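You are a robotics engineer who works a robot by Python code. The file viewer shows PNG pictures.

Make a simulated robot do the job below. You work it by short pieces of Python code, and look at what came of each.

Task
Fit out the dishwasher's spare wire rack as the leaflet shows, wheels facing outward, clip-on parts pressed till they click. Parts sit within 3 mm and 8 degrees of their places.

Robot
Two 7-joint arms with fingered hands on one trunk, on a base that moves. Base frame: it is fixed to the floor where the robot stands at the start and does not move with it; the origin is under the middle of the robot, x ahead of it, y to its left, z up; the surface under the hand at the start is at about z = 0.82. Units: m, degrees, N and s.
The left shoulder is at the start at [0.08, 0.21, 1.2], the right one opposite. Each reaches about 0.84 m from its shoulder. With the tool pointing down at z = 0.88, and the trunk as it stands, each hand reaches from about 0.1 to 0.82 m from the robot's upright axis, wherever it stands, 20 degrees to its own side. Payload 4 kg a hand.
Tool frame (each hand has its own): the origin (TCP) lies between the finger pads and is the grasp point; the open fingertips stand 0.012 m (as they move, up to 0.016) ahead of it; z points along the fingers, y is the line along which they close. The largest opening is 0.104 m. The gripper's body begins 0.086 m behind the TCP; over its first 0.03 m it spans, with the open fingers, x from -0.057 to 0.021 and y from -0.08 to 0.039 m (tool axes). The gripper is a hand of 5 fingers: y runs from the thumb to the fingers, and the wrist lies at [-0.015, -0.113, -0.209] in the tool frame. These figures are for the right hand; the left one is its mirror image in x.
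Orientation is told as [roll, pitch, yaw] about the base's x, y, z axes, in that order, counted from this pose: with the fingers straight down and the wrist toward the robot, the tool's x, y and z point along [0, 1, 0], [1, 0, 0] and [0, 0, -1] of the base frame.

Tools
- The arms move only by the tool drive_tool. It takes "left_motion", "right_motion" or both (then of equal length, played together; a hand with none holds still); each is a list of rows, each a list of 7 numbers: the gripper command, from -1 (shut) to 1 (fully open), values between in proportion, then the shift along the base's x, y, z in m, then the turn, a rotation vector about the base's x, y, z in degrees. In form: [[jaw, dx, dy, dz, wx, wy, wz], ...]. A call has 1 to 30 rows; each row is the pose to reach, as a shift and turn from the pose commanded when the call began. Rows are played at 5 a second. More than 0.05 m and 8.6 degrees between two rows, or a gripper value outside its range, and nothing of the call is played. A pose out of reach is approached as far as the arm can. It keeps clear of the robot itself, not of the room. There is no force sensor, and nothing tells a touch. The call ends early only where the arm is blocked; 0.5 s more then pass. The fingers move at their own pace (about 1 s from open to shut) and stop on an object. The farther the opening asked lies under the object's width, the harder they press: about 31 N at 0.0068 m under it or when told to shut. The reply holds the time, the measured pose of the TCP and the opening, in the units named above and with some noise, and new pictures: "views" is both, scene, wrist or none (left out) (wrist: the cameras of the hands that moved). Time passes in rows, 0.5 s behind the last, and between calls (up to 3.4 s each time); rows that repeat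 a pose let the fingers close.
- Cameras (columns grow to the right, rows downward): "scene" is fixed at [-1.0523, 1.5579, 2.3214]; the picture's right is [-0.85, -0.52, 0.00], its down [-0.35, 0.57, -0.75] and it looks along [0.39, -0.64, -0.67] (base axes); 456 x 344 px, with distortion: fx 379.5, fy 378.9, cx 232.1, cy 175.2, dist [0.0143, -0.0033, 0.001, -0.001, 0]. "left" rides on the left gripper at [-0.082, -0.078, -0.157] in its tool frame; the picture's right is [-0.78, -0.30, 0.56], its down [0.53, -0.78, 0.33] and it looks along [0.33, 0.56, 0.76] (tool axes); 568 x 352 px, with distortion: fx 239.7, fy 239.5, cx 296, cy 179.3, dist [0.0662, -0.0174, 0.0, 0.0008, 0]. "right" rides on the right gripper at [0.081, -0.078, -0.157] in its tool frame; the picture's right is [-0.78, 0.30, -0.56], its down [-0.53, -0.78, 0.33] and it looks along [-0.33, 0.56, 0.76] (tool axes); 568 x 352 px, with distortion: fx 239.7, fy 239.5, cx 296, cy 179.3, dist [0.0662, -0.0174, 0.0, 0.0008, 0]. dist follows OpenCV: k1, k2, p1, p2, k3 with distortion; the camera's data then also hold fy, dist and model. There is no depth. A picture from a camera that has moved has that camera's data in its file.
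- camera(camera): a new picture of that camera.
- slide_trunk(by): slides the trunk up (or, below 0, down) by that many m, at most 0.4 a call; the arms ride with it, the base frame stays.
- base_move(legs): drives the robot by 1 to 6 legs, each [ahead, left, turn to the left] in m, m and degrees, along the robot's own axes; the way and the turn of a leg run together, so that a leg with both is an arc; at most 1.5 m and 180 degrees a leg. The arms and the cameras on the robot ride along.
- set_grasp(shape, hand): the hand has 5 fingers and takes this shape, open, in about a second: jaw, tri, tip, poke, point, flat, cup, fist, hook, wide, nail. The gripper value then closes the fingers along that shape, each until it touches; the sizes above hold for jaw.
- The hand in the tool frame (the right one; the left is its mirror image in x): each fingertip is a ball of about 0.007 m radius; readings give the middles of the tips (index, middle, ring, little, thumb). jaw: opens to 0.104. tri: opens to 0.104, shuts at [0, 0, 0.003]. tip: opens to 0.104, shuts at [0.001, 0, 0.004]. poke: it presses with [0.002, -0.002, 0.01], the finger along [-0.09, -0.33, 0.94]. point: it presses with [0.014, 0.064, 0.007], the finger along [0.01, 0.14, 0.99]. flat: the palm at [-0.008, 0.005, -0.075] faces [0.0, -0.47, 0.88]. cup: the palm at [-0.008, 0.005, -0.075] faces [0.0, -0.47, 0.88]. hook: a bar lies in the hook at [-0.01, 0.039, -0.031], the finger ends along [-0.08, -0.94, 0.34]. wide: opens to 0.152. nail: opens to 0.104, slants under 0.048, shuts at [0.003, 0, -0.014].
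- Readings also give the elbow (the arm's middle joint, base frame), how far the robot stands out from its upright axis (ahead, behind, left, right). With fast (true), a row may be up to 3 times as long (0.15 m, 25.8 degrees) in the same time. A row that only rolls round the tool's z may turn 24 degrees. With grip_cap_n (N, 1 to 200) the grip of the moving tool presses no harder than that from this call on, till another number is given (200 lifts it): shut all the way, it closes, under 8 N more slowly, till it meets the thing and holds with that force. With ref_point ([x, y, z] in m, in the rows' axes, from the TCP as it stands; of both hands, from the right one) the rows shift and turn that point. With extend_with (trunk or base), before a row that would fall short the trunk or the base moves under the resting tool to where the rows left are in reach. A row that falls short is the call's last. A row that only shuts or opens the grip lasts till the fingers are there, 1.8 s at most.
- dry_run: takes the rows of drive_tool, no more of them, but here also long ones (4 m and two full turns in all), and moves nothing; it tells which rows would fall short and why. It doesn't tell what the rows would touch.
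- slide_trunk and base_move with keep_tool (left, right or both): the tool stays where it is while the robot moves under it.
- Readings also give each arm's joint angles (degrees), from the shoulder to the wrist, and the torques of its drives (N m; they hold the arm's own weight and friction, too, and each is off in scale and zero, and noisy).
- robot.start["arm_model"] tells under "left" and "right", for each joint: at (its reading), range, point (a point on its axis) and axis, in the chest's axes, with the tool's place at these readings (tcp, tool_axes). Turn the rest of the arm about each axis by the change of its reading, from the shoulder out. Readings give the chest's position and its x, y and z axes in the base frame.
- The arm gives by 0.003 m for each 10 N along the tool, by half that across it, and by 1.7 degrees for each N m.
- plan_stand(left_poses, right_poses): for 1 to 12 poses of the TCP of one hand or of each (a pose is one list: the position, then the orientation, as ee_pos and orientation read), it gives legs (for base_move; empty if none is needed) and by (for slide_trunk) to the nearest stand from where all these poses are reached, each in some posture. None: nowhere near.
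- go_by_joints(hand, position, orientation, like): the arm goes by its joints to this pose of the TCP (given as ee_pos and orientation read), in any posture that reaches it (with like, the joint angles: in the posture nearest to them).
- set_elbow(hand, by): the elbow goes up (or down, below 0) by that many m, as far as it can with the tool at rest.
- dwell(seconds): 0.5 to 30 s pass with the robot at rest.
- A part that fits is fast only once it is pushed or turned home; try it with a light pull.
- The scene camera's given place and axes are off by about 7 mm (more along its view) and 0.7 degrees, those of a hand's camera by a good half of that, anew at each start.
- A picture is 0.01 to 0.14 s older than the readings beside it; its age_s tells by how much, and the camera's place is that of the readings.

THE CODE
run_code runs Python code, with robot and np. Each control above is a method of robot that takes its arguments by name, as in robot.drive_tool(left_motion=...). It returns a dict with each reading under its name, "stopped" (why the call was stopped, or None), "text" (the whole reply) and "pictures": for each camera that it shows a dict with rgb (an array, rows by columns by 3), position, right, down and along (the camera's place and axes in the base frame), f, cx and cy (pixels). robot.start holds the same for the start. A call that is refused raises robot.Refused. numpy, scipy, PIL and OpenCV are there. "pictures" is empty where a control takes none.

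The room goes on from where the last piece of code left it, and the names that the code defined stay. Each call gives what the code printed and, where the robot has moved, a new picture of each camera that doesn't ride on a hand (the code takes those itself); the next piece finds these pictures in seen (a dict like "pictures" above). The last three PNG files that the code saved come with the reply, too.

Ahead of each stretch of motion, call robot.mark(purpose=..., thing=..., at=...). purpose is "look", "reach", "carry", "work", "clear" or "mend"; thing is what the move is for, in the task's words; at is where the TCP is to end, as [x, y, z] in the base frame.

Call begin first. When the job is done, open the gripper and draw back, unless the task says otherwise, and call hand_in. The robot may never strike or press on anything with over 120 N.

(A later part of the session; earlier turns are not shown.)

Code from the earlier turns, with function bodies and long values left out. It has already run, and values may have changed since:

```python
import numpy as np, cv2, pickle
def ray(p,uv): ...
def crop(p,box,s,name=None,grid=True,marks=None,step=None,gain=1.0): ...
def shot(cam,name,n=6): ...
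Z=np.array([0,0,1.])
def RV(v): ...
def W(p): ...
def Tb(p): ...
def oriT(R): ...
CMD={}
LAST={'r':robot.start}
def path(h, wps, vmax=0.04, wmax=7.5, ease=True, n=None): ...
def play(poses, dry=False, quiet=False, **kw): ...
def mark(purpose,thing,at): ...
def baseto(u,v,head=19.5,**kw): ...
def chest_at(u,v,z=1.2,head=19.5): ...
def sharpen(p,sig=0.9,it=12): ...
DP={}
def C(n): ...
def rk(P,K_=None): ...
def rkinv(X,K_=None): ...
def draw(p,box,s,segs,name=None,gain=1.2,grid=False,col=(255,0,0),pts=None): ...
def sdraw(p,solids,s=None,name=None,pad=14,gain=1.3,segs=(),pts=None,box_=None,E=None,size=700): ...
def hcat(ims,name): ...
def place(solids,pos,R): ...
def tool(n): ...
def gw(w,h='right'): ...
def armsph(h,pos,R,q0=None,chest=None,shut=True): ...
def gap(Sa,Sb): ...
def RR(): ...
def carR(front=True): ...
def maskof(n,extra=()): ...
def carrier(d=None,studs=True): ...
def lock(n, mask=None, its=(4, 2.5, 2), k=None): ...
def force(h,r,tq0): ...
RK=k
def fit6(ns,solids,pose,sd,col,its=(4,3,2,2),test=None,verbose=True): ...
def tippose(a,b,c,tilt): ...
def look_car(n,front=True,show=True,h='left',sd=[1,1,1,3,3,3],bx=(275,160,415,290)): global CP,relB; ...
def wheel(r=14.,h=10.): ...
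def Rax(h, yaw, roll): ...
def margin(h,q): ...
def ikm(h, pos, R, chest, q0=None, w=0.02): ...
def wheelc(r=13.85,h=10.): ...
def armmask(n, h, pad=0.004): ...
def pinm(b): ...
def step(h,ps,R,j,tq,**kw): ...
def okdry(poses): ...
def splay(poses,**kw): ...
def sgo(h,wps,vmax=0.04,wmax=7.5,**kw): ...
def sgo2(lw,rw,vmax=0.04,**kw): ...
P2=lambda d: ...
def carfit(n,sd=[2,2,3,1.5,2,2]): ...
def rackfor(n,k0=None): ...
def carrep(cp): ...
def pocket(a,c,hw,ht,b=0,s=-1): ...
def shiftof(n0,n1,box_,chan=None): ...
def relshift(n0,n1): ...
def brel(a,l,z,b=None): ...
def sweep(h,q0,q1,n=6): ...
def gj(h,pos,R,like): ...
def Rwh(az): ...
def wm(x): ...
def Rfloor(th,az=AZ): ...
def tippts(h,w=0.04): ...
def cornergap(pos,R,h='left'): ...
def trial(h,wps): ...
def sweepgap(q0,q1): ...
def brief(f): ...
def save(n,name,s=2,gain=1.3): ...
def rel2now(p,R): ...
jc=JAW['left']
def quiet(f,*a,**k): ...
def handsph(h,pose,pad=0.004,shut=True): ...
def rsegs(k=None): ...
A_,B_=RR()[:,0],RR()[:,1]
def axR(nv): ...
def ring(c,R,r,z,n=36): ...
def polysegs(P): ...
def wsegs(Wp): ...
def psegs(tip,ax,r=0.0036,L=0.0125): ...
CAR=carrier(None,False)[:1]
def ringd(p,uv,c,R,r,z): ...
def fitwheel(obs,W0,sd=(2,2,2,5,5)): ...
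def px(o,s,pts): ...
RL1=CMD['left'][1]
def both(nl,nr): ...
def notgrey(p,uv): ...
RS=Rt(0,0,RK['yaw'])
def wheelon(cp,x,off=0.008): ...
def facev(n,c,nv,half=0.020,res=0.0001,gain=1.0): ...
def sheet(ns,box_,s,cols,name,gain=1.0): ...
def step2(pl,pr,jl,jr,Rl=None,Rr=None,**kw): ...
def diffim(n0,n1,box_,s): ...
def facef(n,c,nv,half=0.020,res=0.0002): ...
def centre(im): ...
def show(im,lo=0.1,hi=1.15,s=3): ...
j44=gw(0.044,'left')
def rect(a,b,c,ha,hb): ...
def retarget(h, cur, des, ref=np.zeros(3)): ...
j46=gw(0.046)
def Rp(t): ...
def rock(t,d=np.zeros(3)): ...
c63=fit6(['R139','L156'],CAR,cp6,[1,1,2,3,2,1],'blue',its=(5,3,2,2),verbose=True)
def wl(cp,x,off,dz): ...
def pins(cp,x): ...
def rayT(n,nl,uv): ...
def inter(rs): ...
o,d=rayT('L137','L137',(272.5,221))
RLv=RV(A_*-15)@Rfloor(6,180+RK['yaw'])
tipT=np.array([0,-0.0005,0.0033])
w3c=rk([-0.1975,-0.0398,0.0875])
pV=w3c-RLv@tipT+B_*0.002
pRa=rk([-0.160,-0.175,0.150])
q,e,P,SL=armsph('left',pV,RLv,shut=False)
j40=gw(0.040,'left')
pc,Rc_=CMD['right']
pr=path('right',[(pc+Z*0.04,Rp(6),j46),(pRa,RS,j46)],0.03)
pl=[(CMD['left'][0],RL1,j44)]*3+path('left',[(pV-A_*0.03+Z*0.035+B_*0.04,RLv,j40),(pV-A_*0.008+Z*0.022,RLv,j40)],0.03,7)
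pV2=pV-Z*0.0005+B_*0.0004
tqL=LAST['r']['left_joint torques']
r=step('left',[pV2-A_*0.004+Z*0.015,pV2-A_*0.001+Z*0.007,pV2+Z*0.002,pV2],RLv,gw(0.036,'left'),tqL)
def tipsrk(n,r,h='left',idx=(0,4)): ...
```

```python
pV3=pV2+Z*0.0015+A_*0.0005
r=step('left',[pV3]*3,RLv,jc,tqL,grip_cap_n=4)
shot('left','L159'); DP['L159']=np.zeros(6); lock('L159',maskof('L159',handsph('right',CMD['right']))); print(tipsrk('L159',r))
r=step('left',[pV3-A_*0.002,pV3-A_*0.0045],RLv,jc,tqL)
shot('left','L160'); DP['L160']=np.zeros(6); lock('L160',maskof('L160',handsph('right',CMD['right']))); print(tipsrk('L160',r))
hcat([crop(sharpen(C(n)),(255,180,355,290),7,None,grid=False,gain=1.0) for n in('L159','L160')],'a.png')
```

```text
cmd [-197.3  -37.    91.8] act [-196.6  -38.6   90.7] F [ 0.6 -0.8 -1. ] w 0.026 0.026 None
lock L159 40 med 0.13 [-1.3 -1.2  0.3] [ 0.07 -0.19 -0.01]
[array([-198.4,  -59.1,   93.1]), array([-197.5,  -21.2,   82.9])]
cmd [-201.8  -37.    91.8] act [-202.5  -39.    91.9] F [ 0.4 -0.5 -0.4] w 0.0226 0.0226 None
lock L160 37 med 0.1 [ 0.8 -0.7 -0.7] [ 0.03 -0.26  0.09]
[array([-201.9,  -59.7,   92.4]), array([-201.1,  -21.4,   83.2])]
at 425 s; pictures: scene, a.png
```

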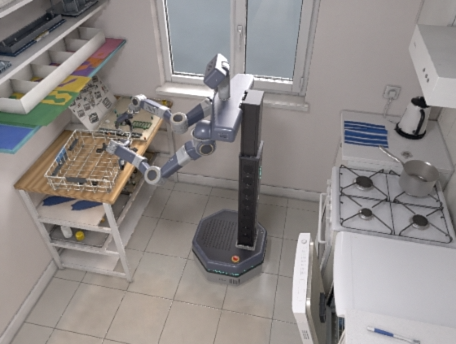

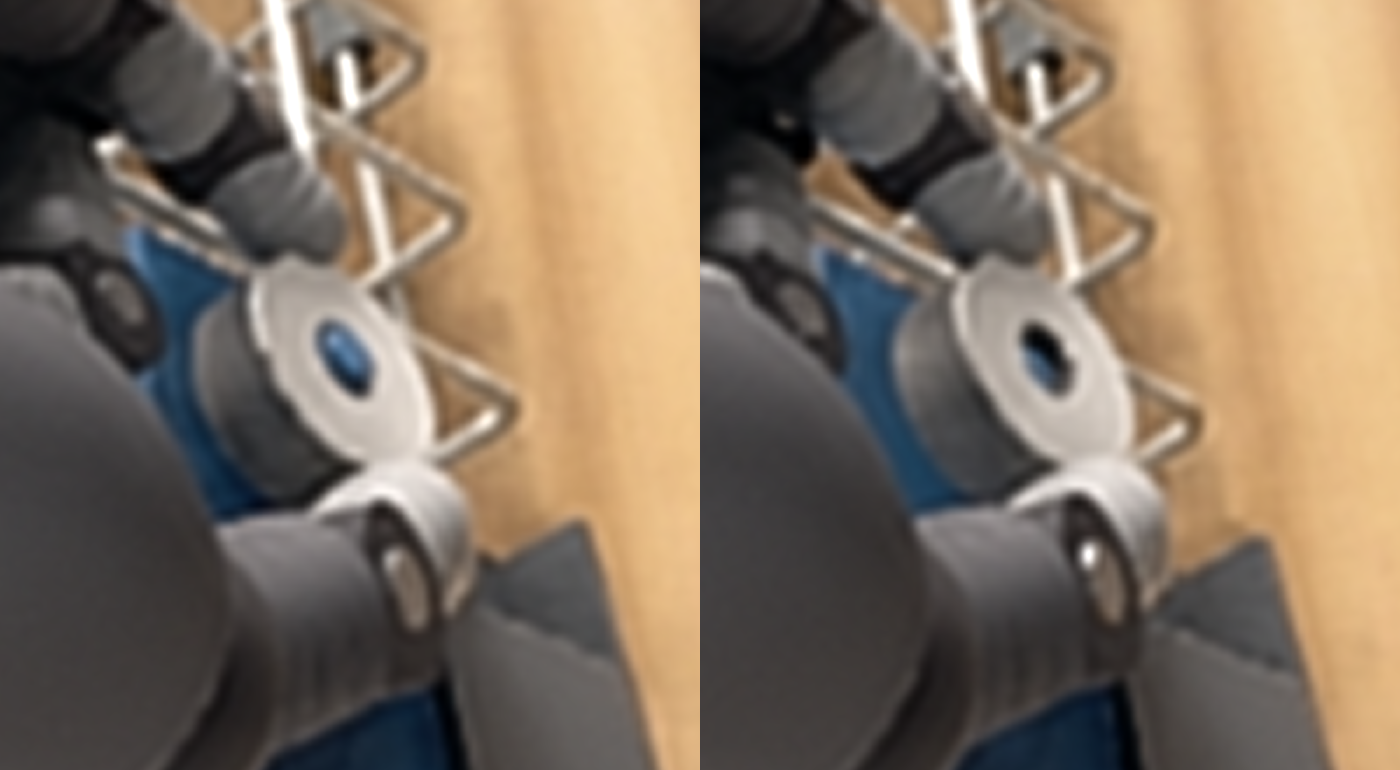

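```python
W0=wl(c63,0.04,0.012,-0.0005)
obs=[('L160',u,0.01385,0.005) for u in px((255,180),7,[(250,300),(285,262),(385,330),(433,420),(395,465),(280,385),(330,445)])]
obs+=[('L160',u,0.0045,0.005) for u in px((255,180),7,[(320,345),(335,322),(375,372),(360,397)])]
obs+=[('L160',u,0.01385,-0.005) for u in px((255,180),7,[(193,350),(215,310),(225,440),(280,492)])]
Wf=fitwheel(obs,W0,sd=(2,0.7,0.7,4,4))
print((rkinv(Wf[0])*1e3).round(1),(RR().T@Wf[1][:,2]).round(3))
tp,tR=tool('L160'); print((tR.T@(Wf[0]-tp)*1e3).round(1), r['left_fingertips'][0],r['left_fingertips'][4])
draw(sharpen(C('L160')),(270,200,330,265),12,wsegs(Wf),'a.png',gain=1.0)
```

```text
[-0.15 -1.34  0.03 -4.22  3.81] [ 0.2 -0.5 -1.   0.  -0.6  0.3  0.7 -0.7  0.8  0.4  0.4  0.1  0.2 -0.1
 -0.7]
[-197.6  -41.2   87.3] [-0.995 -0.076  0.059]
[3.7 0.4 4.7] [-0.0006, 0.0195, 0.004] [0.0003, -0.0198, 0.0031]
at 425 s; pictures: a.png
```

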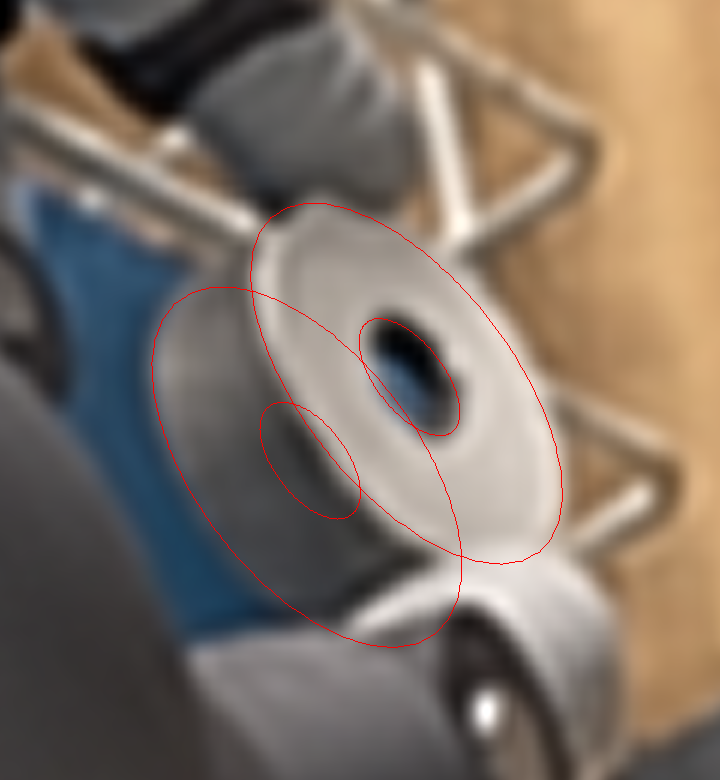

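```python
pc=CMD['left'][0].copy(); pg=pc+A_*0.0038-Z*0.0008-B_*0.0004
j33=gw(0.033,'left')
r=play({'left':[(pc,RLv,j33),(pc+A_*0.002,RLv,j33),(pg,RLv,j33),(pg,RLv,jc),(pg,RLv,jc),(pg,RLv,jc)]},quiet=True,grip_cap_n=8)
print(r['left_grip_width'],r['left_fingertips'][0],r['left_fingertips'][4],force('left',r,tqL))
shot('left','L161'); DP['L161']=np.zeros(6); lock('L161',maskof('L161',handsph('right',CMD['right']))); print(tipsrk('L161',r))
draw(sharpen(C('L161')),(270,200,330,265),12,wsegs(Wf),'a.png',gain=1.0)
```

```text
0.0236 [0.0003, 0.0177, 0.0038] [0.0004, -0.019, 0.0028] [ 0.7 -0.2 -1.7]
lock L161 42 med 0.12 [-0.9 -1.3  0.4] [ 0.08 -0.3   0.06]
[array([-197.3,  -58.8,   91.4]), array([-197.3,  -23. ,   82.9])]
at 428 s; pictures: scene, a.png
```

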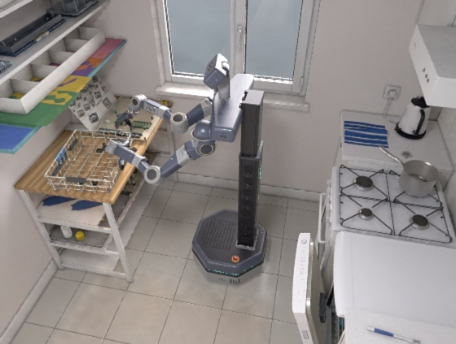

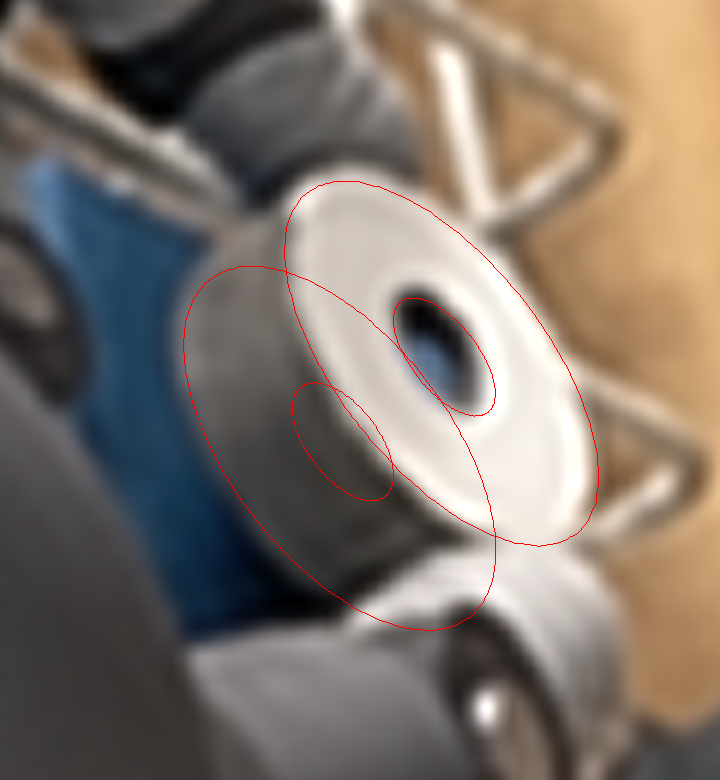

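```python
pc=CMD['left'][0].copy()
pUp=pc-A_*0.020+Z*0.075
mark('carry','wheel',pUp)
r=sgo('left',[(pc-A_*0.016,RLv,jc),(pc-A_*0.022+Z*0.02,RLv,jc),(pUp,RLv,jc)],vmax=0.012,quiet=True); print(r['left_grip_width'])
shot('left','L162'); shot('right','R141')
crop(sharpen(C('L162')),(270,200,330,265),12,'a.png',grid=False,gain=1.0)
RLr=RV(A_*-15)@Rfloor(2,180+RK['yaw'])
def reach(h,p,R,ch,q0):
    q,e,P=ikm(h,p,R,ch,q0,w=0.002); return q,e,P
for hd in(0,-10,-20,-30):
  for v0 in(0.15,0.25):
    for zc in(1.2,1.1):
        ch=chest_at(0.17,v0,zc,19.5+hd)
        ql,el,Pl=reach('left',rk([0.222,0.040,0.092]),RLr,ch,[25,62,-58,40,92,-69,-67])
        qr,er,Pr=reach('right',rk([0.188,0.0,0.10]),RS,ch,[-50,75,78,50,-60,-55,-9])
        print(hd,v0,zc,'L',round(el*1e3,1),ql.round(0),'R',round(er*1e3,1),qr.round(0))
```

```text
0.0233
0 0.15 1.2 L 45582.1 [  16.   79.  -15.    2.   67.  -77. -106.] R 24540.7 [-35.  81.  -5.   2. -17. -46.  38.]
0 0.15 1.1 L 39778.5 [ 16.  88. -16.   2.  67. -85. -98.] R 21096.7 [-35.  91.  -6.   2. -13. -55.  34.]
0 0.25 1.2 L 33981.4 [   7.   78.  -11.    2.   63.  -73. -100.] R 50.0 [-35.  76.  44.  20. -53. -55.  17.]
0 0.25 1.1 L 27818.1 [  8.  87. -11.   2.  63. -81. -93.] R 38.8 [-34.  83.  34.  23. -44. -66.  15.]
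-10 0.15 1.2 L 28915.1 [  29.   79.  -14.    2.   65.  -84. -107.] R 50310.8 [-44.  80. -18.   2.  -5. -39.  39.]
-10 0.15 1.1 L 23061.1 [ 29.  88. -15.   2.  66. -91. -99.] R 45288.3 [-44.  89. -14.   2.  -6. -48.  34.]
-10 0.25 1.2 L 15121.3 [  19.   78.   -7.    2.   60.  -80. -101.] R 15139.2 [-37.  81.  11.   2. -26. -46.  27.]
-10 0.25 1.1 L 8925.8 [ 20.  87.  -9.   2.  61. -88. -93.] R 12163.0 [-37.  91.   1.   2. -15. -55.  24.]
-20 0.15 1.2 L 16084.5 [  41.   78.  -14.    2.   64.  -89. -108.] R 75777.4 [-52.  79. -20.   2.  -4. -33.  39.]
-20 0.15 1.1 L 10046.6 [  42.   88.  -15.    2.   66.  -97. -101.] R 69126.4 [-52.  88.   0.   2. -20. -41.  34.]
-20 0.25 1.2 L 412.4 [  33.   76.  -18.    5.   70.  -86. -101.] R 40468.8 [-45.  80.  -4.   2. -12. -39.  27.]
-20 0.25 1.1 L 92.8 [ 38.  82. -40.  17.  92. -91. -87.] R 35931.8 [-45.  90. -10.   2.  -4. -48.  24.]
-30 0.15 1.2 L 7771.3 [  55.   78.  -14.    2.   64.  -94. -110.] R 100194.7 [-60.  79. -21.   2.  -4. -28.  39.]
-30 0.15 1.1 L 1515.6 [  55.   87.  -16.    2.   67. -101. -102.] R 92046.2 [-60.  87. -19.   2.  -2. -36.  34.]
-30 0.25 1.2 L 43.1 [ 54.  70. -44.  24.  92. -87. -93.] R 65376.1 [-53.  80. -17.   2.  -0. -33.  27.]
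-30 0.25 1.1 L 36.0 [ 57.  77. -46.  31.  97. -92. -82.] R 59217.3 [-54.  88.   1.   2. -14. -41.  23.]
at 430 s; pictures: scene, a.png
```

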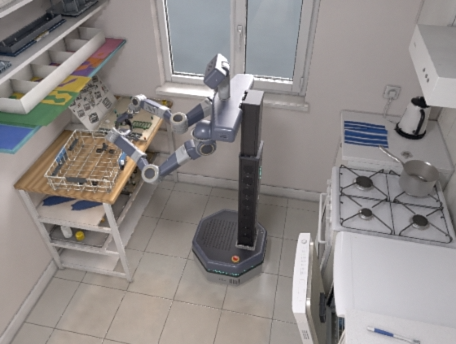

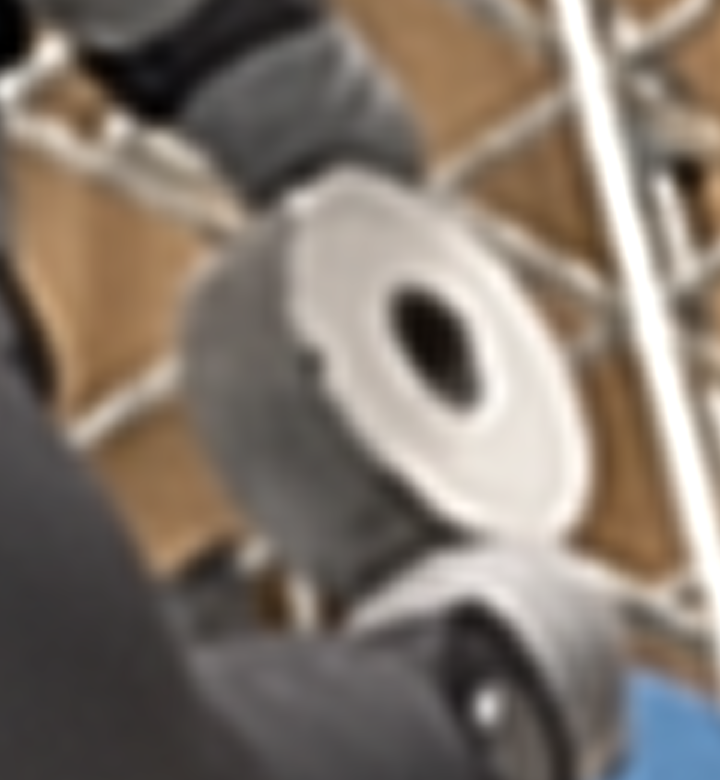

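```python
for hd in(-18,-23,-28):
  for v0 in(0.33,0.40,0.47):
    for zc in(1.13,):
        ch=chest_at(0.17,v0,zc,19.5+hd)
        out=[]
        for b in(0.04,-0.04):
            ql,el,Pl=reach('left',rk([0.222,b,0.092]),RLr,ch,[45,70,-40,30,92,-85,-85])
            qr,er,Pr=reach('right',rk([0.188,b,0.10]),Rp(-18),ch,[-50,75,50,40,-50,-55,15])
            out.append('L%.0f e%.0f R%.0f e%.0f'%(el,ql[3],er,qr[3]))
        print(hd,v0,zc,out,Tb(Pl[3]).round(2),Tb(Pr[3]).round(2))
```

```text
-18 0.33 1.13 ['L0 e21 R0 e29', 'L0 e11 R0 e39'] [0.6  0.5  1.06] [0.42 0.23 1.  ]
-18 0.4 1.13 ['L0 e21 R0 e42', 'L2 e2 R0 e46'] [0.6  0.52 1.08] [0.42 0.31 1.01]
-18 0.47 1.13 ['L0 e14 R0 e49', 'L12 e2 R0 e48'] [0.59 0.56 1.08] [0.43 0.36 1.02]
-23 0.33 1.13 ['L0 e30 R0 e16', 'L0 e25 R0 e28'] [0.61 0.53 1.04] [0.41 0.22 1.02]
-23 0.4 1.13 ['L0 e31 R0 e32', 'L0 e19 R0 e37'] [0.61 0.55 1.05] [0.42 0.28 1.01]
-23 0.47 1.13 ['L0 e27 R0 e41', 'L1 e2 R0 e40'] [0.61 0.55 1.08] [0.42 0.33 1.02]
-28 0.33 1.13 ['L0 e36 R5 e2', 'L0 e33 R0 e15'] [0.61 0.54 1.03] [0.41 0.2  1.05]
-28 0.4 1.13 ['L0 e38 R0 e21', 'L0 e30 R0 e26'] [0.62 0.56 1.03] [0.41 0.25 1.03]
-28 0.47 1.13 ['L0 e36 R0 e31', 'L0 e20 R0 e29'] [0.62 0.57 1.04] [0.42 0.31 1.03]
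at 430 s; pictures: none, as the robot has not moved
```

```python
obs=[('L162',u,0.01385,0.005) for u in px((270,200),12,[(287,260),(345,167),(500,260),(592,450),(535,545),(320,365),(420,490)])]
obs+=[('L162',u,0.0045,0.005) for u in px((270,200),12,[(390,320),(412,285),(478,365),(462,412)])]
obs+=[('L162',u,0.01385,-0.005) for u in px((270,200),12,[(180,350),(205,275),(235,490),(330,590)])]
DP['L162']=np.zeros(6); tp,tR=tool('L162')
W0=(tp+tR@np.array([0,-0.0006,0.0038]),axR(-A_))
Wf=fitwheel(obs,W0,sd=(1.0,0.7,0.7,4,4)); relW=(tR.T@(Wf[0]-tp),tR.T@Wf[1]); print((relW[0]*1e3).round(1),relW[1][:,2].round(3),(RR().T@Wf[1][:,2]).round(3))
mark('carry','wheel',W([0.72,0.18,0.986]))
r=baseto(0.165,0.375,head=19.5-26)
x,y,hd=r['robot x, y, heading']; print(Tb([x,y,0]).round(3),hd-19.5,r['stands out'])
shot('left','L163'); shot('right','R142'); save('L163','a.png',gain=1.0); save('R142','b.png',gain=1.0)
```

```text
[ 0.43 -0.73  0.81  1.78  2.73] [-0.1  0.2  0.1  0.1  0.1 -0.1 -0.2  0.2  0.4 -0.8  0.2  0.2 -0.4  0.
  0. ]
[0.1 0.4 3.2] [-0.989  0.04  -0.145] [-0.998 -0.031  0.048]
t 432.9 stopped None base [0.0311, 0.4131, -6.4] chest [0.0367, 0.4107, 1.2004]
  left uvz [0.721  0.1584 0.9867] ori [   6.1  -15.  -108.6] err [-1.2 -1.1 -0.2] [-0.   0.  -0.1] w 0.0233 elb [0.6   0.55  1.064] 
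    q [26.5, 65.2, -56.1, 65.5, 91.9, -72.3, -59.0] tq [-1.63, 15.81, 4.49, 2.77, 0.72, 0.48, 0.09]
  right uvz [0.7355 0.0115 0.97  ] ori [  0.    0.1 -18.4] err [ 1.9 -1.   0.2] [-0.  -0.   0.1] w 0.0458 elb [0.421 0.261 1.147] 
    q [-43.3, 80.5, 78.9, 64.4, -58.7, -62.9, -30.4] tq [0.41, 16.62, -6.83, 1.21, 0.37, 0.38, 0.17]
[0.167 0.379 0.   ] -25.9 [0.736, 0.27, 0.421, 0.3]
at 433 s; pictures: scene, a.png, b.png
```

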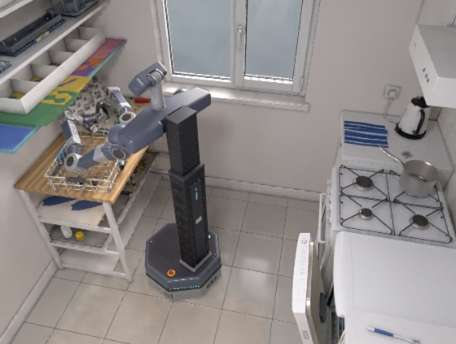

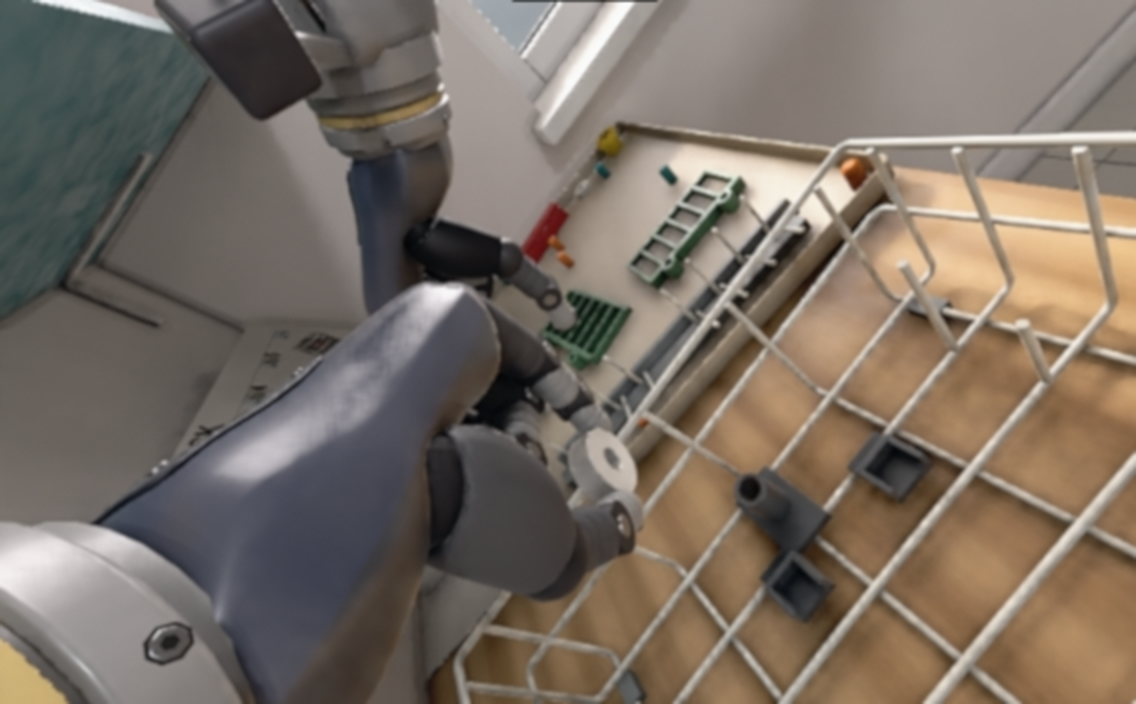

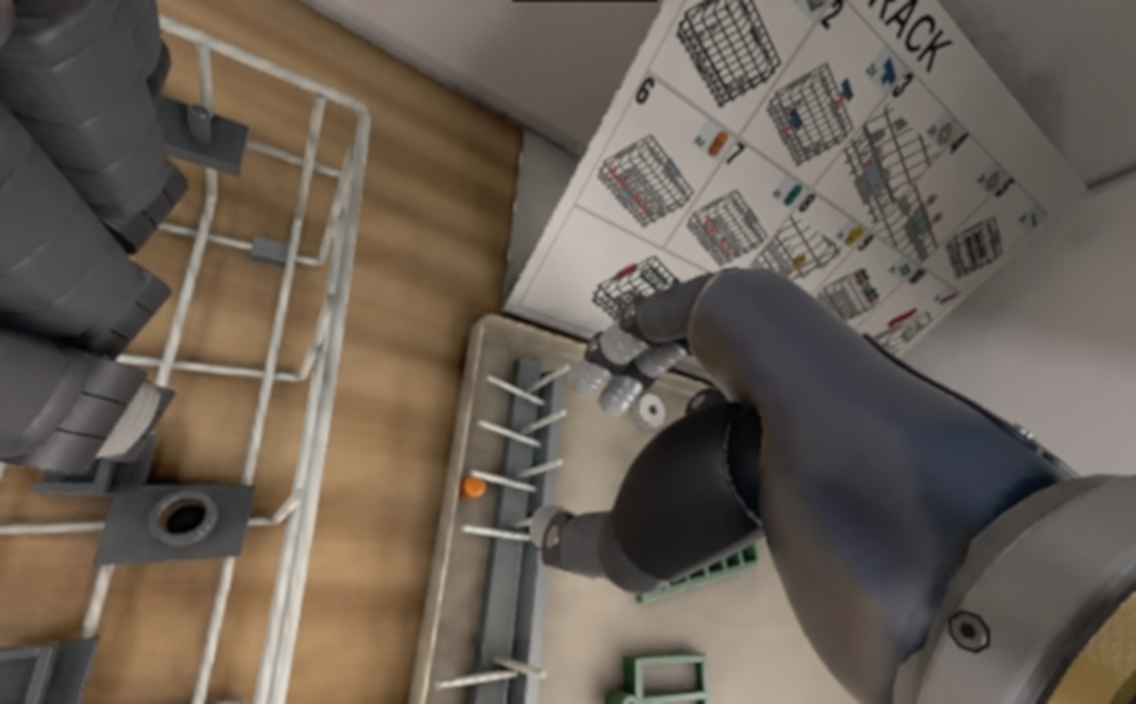

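```python
def align(R,nt,nd):
    v=R@nt; ax=np.cross(v,nd); s=np.linalg.norm(ax); return RV(ax/s*np.degrees(np.arctan2(s,v@nd)))@R
RLe=align(RLv,relW[1][:,2],RV(B_*1.5)@(-A_)); print(oriT(RLe),(RR().T@RLe@relW[1][:,2]).round(3))
RLe=align(RLv,relW[1][:,2],RV(B_*1.5)@(-A_))
pE0=rk([0.220,0.042,0.125])-RLe@relW[0]
pRw=rk([0.125,-0.135,0.150]); RRw=Rp(-8)
print(gap(armsph('left',pE0-Z*0.036,RLe,q0=[45,70,-40,30,92,-85,-85])[3],armsph('right',pRw,RRw,shut=False)[3]))
lw=[(rk([0.19,0.03,0.150]),RLe,jc),(pE0,RLe,jc)]; rw=[(pRw,RRw,j46)]
print(trial('left',lw)); print(trial('right',rw))
```

```text
[  7.4 -15.  -84.9] [-1.    -0.     0.026]
(np.float64(0.126), 5, 7)
every row is in reach
every row is in reach
at 433 s; pictures: scene
```

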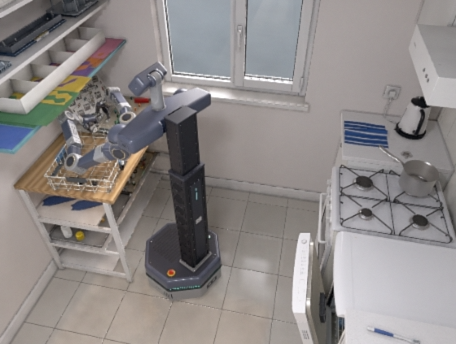

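```python
def mingap(pl,pr,shutl=True,shutr=False,k=2):
    n=max(len(pl),len(pr)); pl=pl+[pl[-1]]*(n-len(pl)); pr=pr+[pr[-1]]*(n-len(pr))
    ql=LAST['r']['left_joint angles']; qr=LAST['r']['right_joint angles']; g=[]
    for i in list(range(0,n,k))+[n-1]:
        ql,_,_,SL=armsph('left',pl[i][0],pl[i][1],q0=ql,shut=shutl); qr,_,_,SR=armsph('right',pr[i][0],pr[i][1],q0=qr,shut=shutr); g.append(gap(SL,SR)[0])
    return np.round(g,3)
pl=path('left',lw,0.035); pr=[(CMD['right'][0],CMD['right'][1],j46)]+path('right',rw,0.028)
print(mingap(pl,pr))
mark('carry','wheel',pE0)
r=splay({'left':pl,'right':pr})
both('L164','R143'); save('L164','a.png',gain=1.2); save('R143','b.png',gain=1.2)
```

```text
[0.043 0.073 0.1   0.13  0.128 0.123]
t 435.4 stopped None base [0.0311, 0.4131, -6.4] chest [0.0355, 0.4125, 1.2015]
  left uvz [0.8968 0.3804 0.9499] ori [  7.2 -15.  -85.1] err [-0.2 -1.8  1.5] [ 0.   0.2 -0.2] w 0.0233 elb [0.585 0.624 1.07 ] 
    q [43.4, 66.8, -48.1, 43.4, 91.3, -74.8, -76.4] tq [-1.5, 18.19, 3.74, 3.88, 0.84, 0.16, 0.05]
  right uvz [0.8279 0.1915 0.9716] ori [-0.1 -8.1  6.9] err [ 2.8 -2.1  1.2] [-0.1 -0.1 -0.2] w 0.0458 elb [0.412 0.289 1.147] 
    q [-49.0, 80.8, 77.8, 45.6, -50.3, -53.1, -36.0] tq [0.5, 18.47, -5.36, 1.27, 0.51, 0.51, 0.15]
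lock R143 283 med 0.12 [ 1.2  0.2 -0.4] [-0.09  0.18 -0.01]
lock L164 397 med 0.16 [0.9 0.2 0.9] [ 0.23  0.15 -0.06]
at 435 s; pictures: scene, a.png, b.png
```

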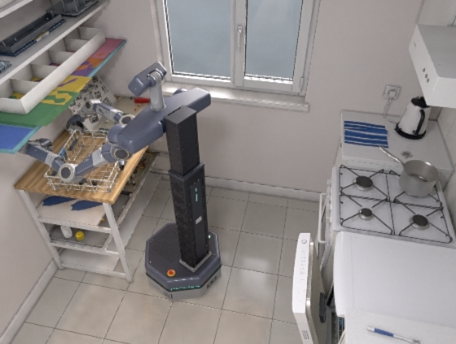

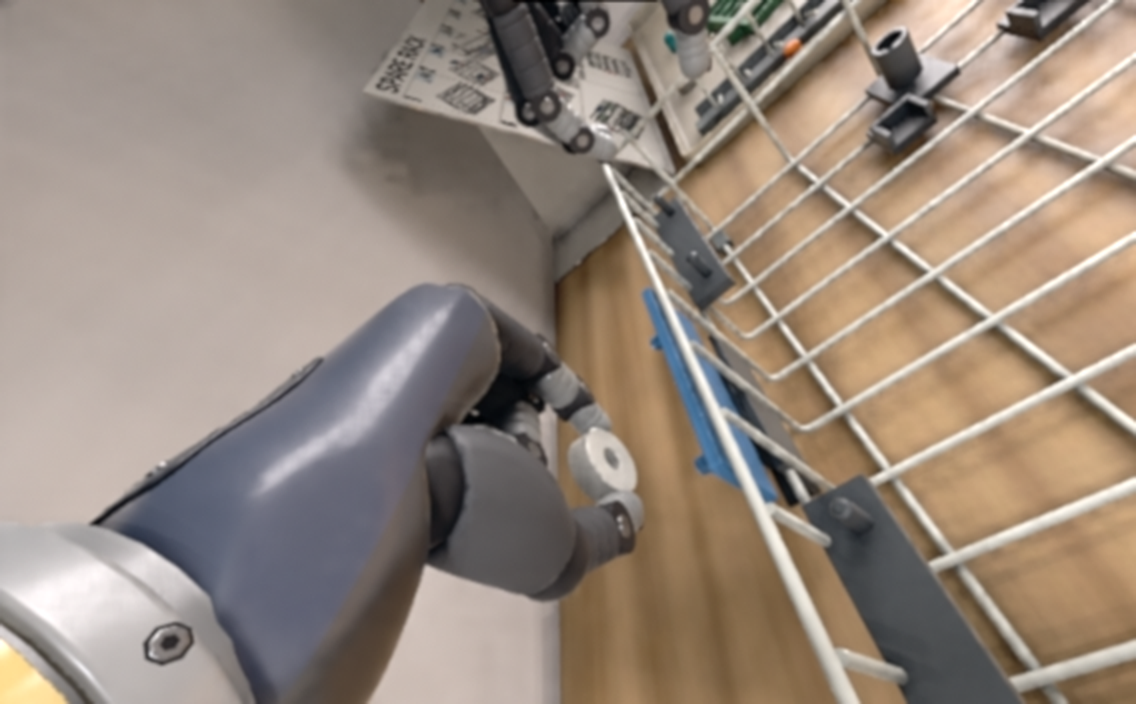

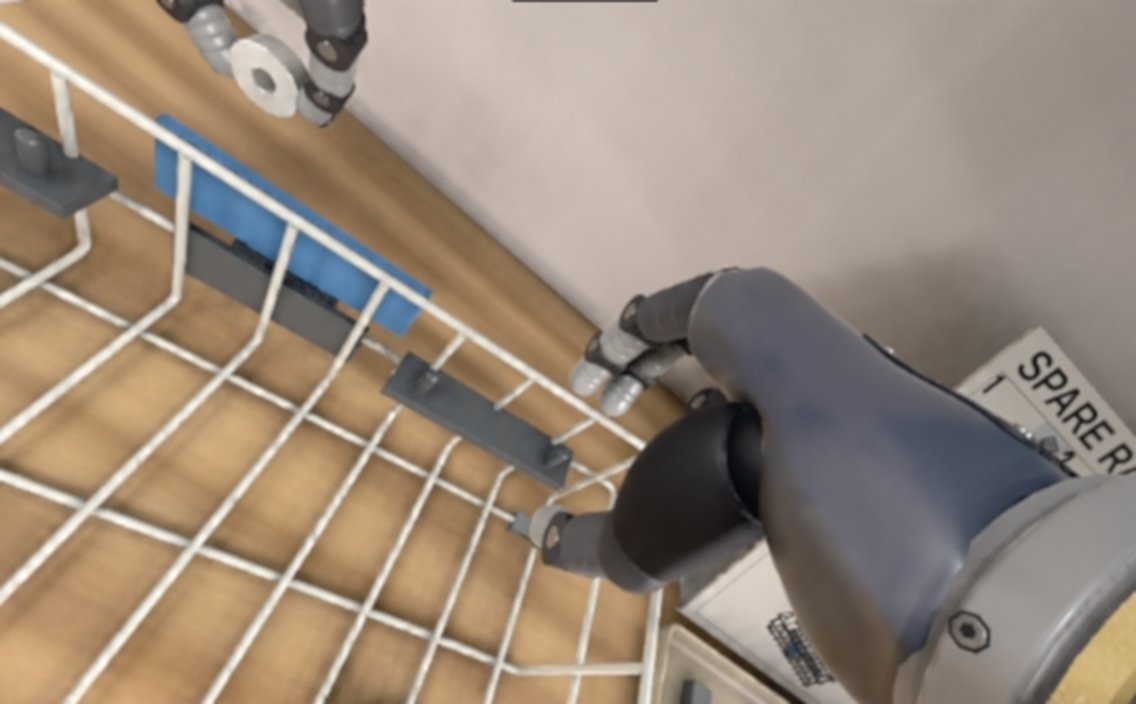

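```python
cr0=(rk([0.1847,0,0.0893]),carR(False)); print(np.round(RR().T@carR(False),2))
cr=fit6(['L164','R143'],CAR,cr0,[1.5,1.5,2,3,2,1.5],'blue',its=(4,3,2,2),verbose=True)
def carrepR(c):
    print('ctr',(rkinv(c[0])*1e3).round(1),'normal',(RR().T@c[1][:,2]).round(3),'x',(RR().T@c[1][:,0]).round(3))
carrepR(cr)
tp,tR=tool('L164'); Wp=(tp+tR@relW[0],tR@relW[1]); print('wheel',(rkinv(Wp[0])*1e3).round(1),(RR().T@Wp[1][:,2]).round(3))
sg=wsegs(Wp)+pins(cr,0.04)+pins(cr,-0.04)
a=draw(sharpen(C('L164')),(270,135,400,265),6,sg,'a.png',gain=1.2); b=draw(sharpen(C('R143')),(65,5,185,115),8,sg,'b.png',gain=1.1)
hcat([sdraw(sharpen(C('L164')),place(carrier(),*cr),size=700,gain=1.2),sdraw(sharpen(C('R143')),place(carrier(),*cr),size=700,gain=1.2)],'c.png')
```

```text
[[-0.  0.  1.]
 [ 1.  0. -0.]
 [ 0.  1.  0.]]
n [111, 201] med 0.1 x [-0.41 -0.13  1.03  0.03 -0.17  0.14] sd [0.09 0.16 0.1  0.16 0.12 0.18]
ctr [185.7  -0.4  89.2] normal [ 1.    -0.003 -0.001] x [0.003 1.    0.002]
wheel [222.2  40.5 126.3] [-1.     0.002  0.03 ]
at 435 s; pictures: a.png, b.png, c.png
```

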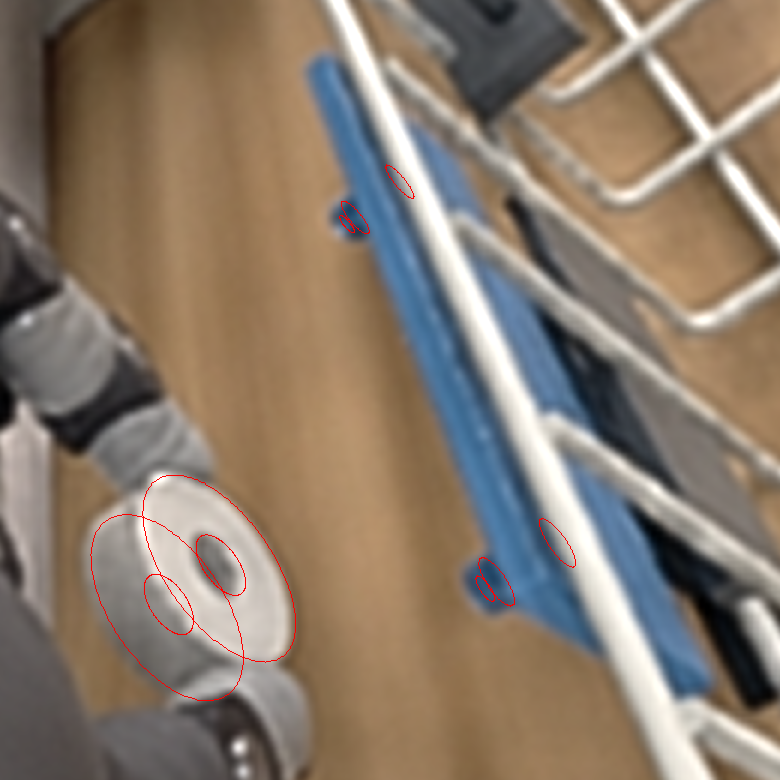

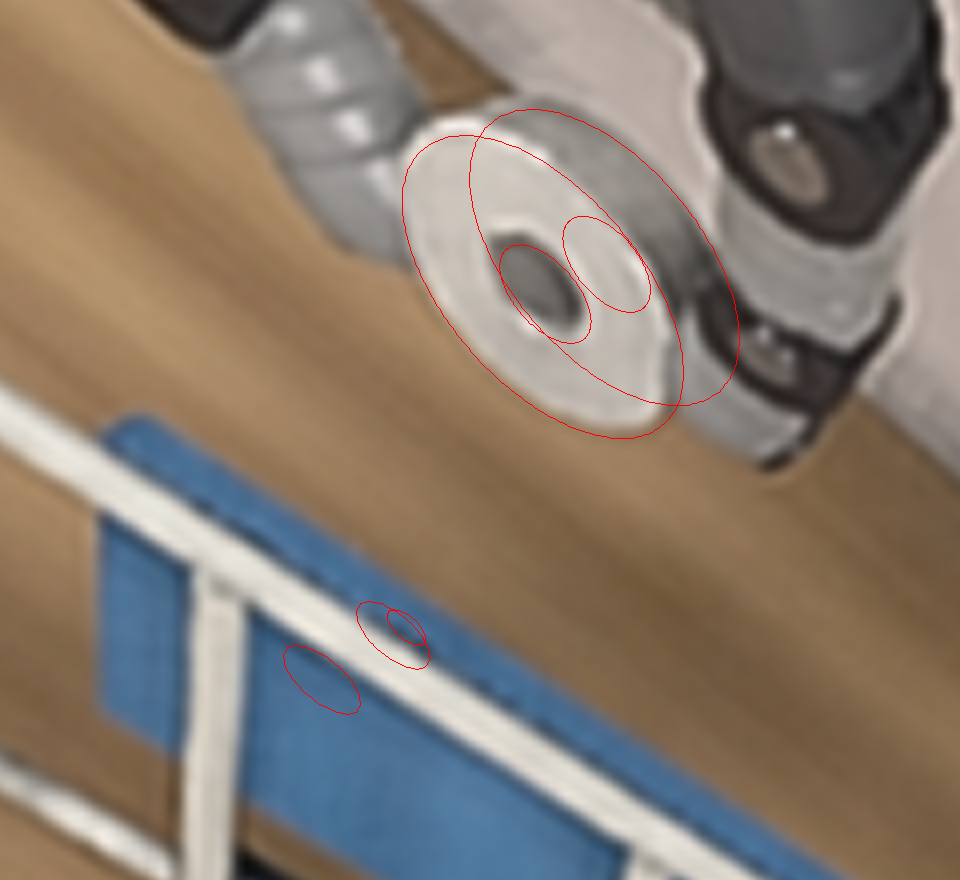

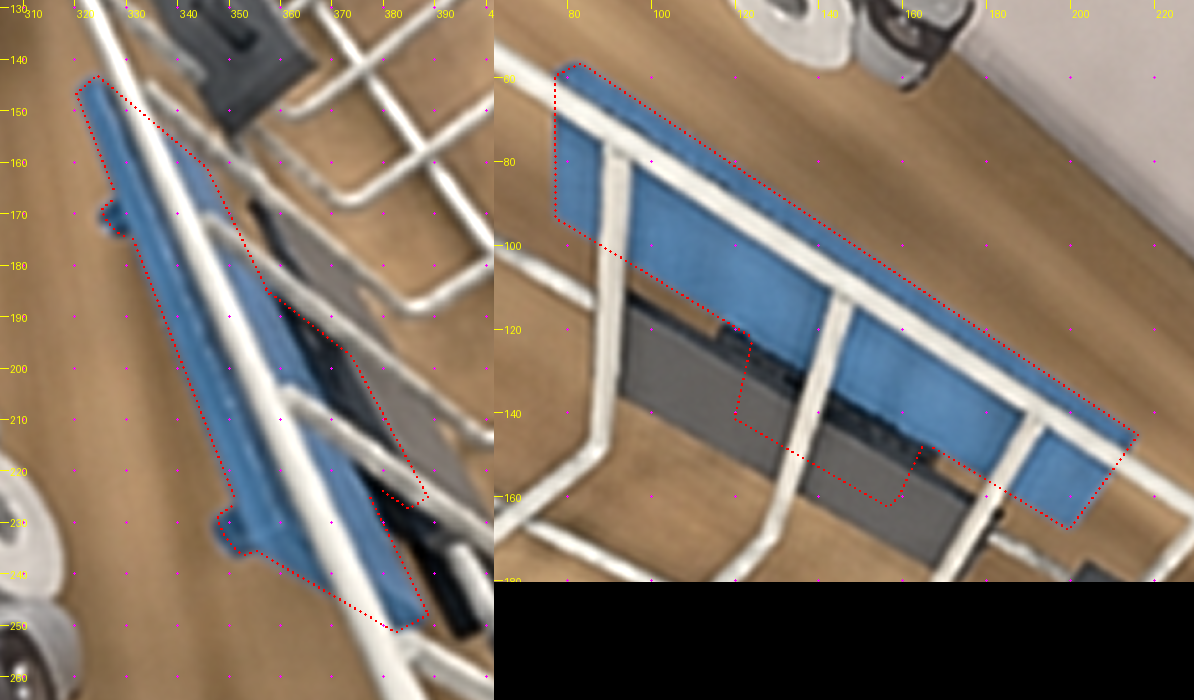

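```python
obs=[('L164',u,0.01385,0.005) for u in px((270,135),6,[(143,510),(172,472),(255,530),(294,615),(265,660),(165,585),(210,637)])]
obs+=[('L164',u,0.0045,0.005) for u in px((270,135),6,[(195,550),(207,532),(240,575),(232,594)])]
obs+=[('L164',u,0.01385,-0.005) for u in px((270,135),6,[(86,555),(100,515),(115,635),(165,685)])]
obs+=[('R143',u,0.01385,0.005) for u in px((65,5),8,[(398,190),(450,118),(430,305),(520,400),(620,428),(670,360),(600,205)])]
obs+=[('R143',u,0.0045,0.005) for u in px((65,5),8,[(490,250),(515,232),(578,305),(565,327),(510,300)])]
obs+=[('R143',u,0.01385,-0.005) for u in px((65,5),8,[(530,95),(640,155)])]
Wf=fitwheel(obs,Wp,sd=(2,2,2,4,4)); relW=(tR.T@(Wf[0]-tp),tR.T@Wf[1]); print((relW[0]*1e3).round(1),(rkinv(Wf[0])*1e3).round(1),(RR().T@Wf[1][:,2]).round(3))
ptip=cr[0]+cr[1]@np.array([0.040,0,0.0152]); pax=cr[1][:,2]; print('pin',(rkinv(ptip)*1e3).round(1))
nd=RV(B_*1.5)@(-pax); Rw=align(Wf[1],np.array([0,0,1.0]),nd)
p1,R1=retarget('left',Wf,(ptip+pax*0.010,Rw)); print(oriT(R1))
mark('carry','wheel',p1-pax*0.014)
r=sgo('left',[(p1+pax*0.006+Z*0.01,R1,jc),(p1,R1,jc)],vmax=0.012,quiet=True); tqL=r['left_joint torques']
both('L165','R144')
tp,tR=tool('L165'); Wp=(tp+tR@relW[0],tR@relW[1]); print('wheel',(rkinv(Wp[0])*1e3).round(1),(RR().T@Wp[1][:,2]).round(3))
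sg=wsegs(Wp)+psegs(ptip,pax)
a=draw(sharpen(C('L165')),(270,190,360,280),9,sg,'a.png',gain=1.2); b=draw(sharpen(C('R144')),(65,25,185,135),8,sg,'b.png',gain=1.1)
```

```text
[-1.04  0.18  1.42 -1.3  -0.49] [-0.3 -0.3 -0.5  0.  -0.3  0.  -0.2  0.  -0.  -0.6  0.   0.4  0.5  0.1
 -0.1 -0.8  0.1  0.6  0.8  0.1 -0.3  0.  -0.1 -0.1 -0.2 -0.4  0.  -0.1
 -0.2]
[-0.6  0.2  1.6] [221.3  41.2 127.7] [-0.999  0.024  0.021]
pin [201.1  39.5  89.3]
[  7.1 -15.  -83.6]
lock R144 282 med 0.11 [ 0.6 -0.4 -0.1] [-0.05  0.16  0.  ]
lock L165 420 med 0.19 [ 0.8 -0.9  1.3] [0.12 0.14 0.07]
wheel [210.5  41.   87.8] [-1.     0.005  0.024]
at 437 s; pictures: scene, a.png, b.png
```

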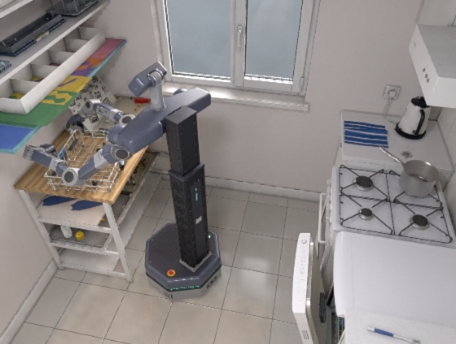

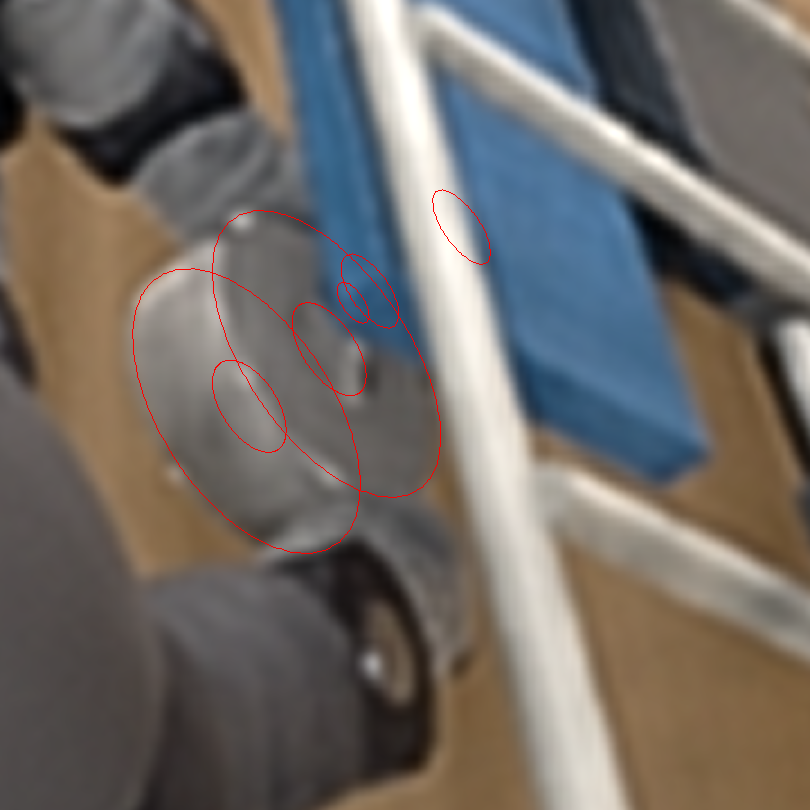

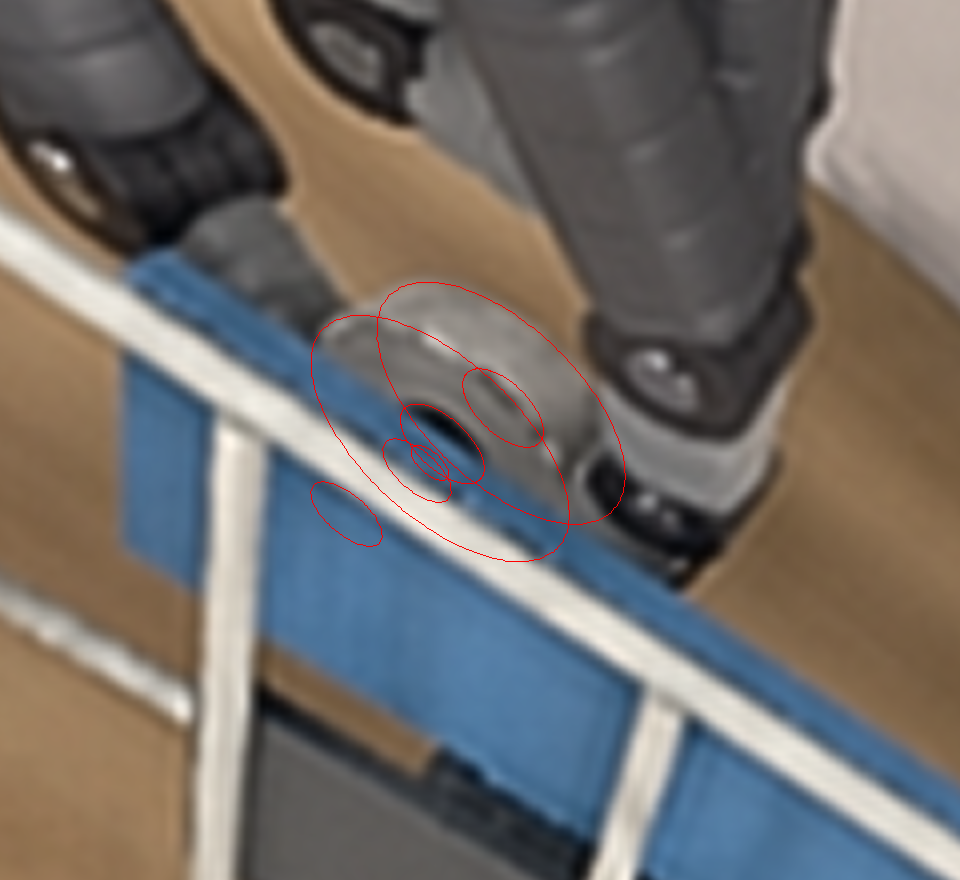

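```python
def wheelnow(nl,show=True):
    tp,tR=tool(nl); Wp=(tp+tR@relW[0],tR@relW[1])
    d=Wp[0]-Wp[1][:,2]*-0.005-ptip
    if show: print('wheel',(rkinv(Wp[0])*1e3).round(1),(RR().T@Wp[1][:,2]).round(3),'near hole - pin tip',(RR().T@d*1e3).round(1))
    return Wp,d
Wp,d=wheelnow('L165')
p2=p1-(d-pax*(d@pax))-pax*0.0025
r=step('left',[(p1+p2)/2,p2],R1,jc,tqL)
both('L166','R145'); Wp,d=wheelnow('L166')
```

```text
wheel [210.5  41.   87.8] [-1.     0.005  0.024] near hole - pin tip [ 4.5  1.5 -1.4]
cmd [206.7  40.   90.9] act [207.1  41.8  89.1] F [-0.3  0.6  0.1] w 0.0236 0.0236 None
lock R145 282 med 0.11 [ 0.7 -0.3 -0.1] [-0.05  0.17 -0.  ]
lock L166 428 med 0.2 [ 0.8 -0.9  1.5] [ 0.18  0.18 -0.04]
wheel [207.4  40.2  89. ] [-1.     0.005  0.024] near hole - pin tip [ 1.4  0.7 -0.2]
at 438 s; pictures: scene
```

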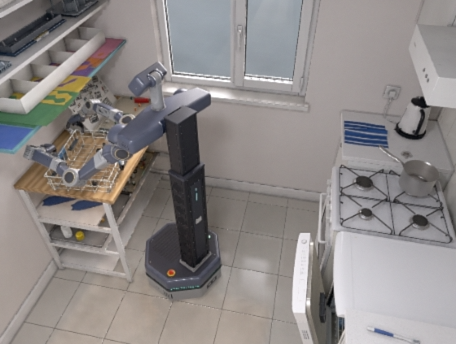

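```python
p3=p2-B_*0.0006+Z*0.0002
mark('work','wheel',p3-pax*0.011)
r=step('left',[p3-pax*x for x in(0.002,0.004,0.006)],R1,jc,tqL)
both('L167','R146'); Wp,d=wheelnow('L167')
sg=wsegs(Wp)+psegs(ptip,pax)
a=draw(sharpen(C('L167')),(270,190,360,280),8,sg,'a.png',gain=1.2); b=draw(sharpen(C('R146')),(65,25,185,135),7,sg,'b.png',gain=1.1)
```

```text
cmd [200.7  39.5  91.1] act [201.2  40.5  90.7] F [-0.3  0.9  0.5] w 0.0236 0.0236 None
lock R146 282 med 0.12 [ 0.6 -0.4 -0.2] [-0.06  0.15 -0.01]
lock L167 435 med 0.2 [ 1.2 -0.7  0.4] [ 0.23  0.12 -0.01]
wheel [201.9  39.1  89.5] [-1.     0.005  0.024] near hole - pin tip [-4.1 -0.4  0.3]
at 439 s; pictures: scene, a.png, b.png
```

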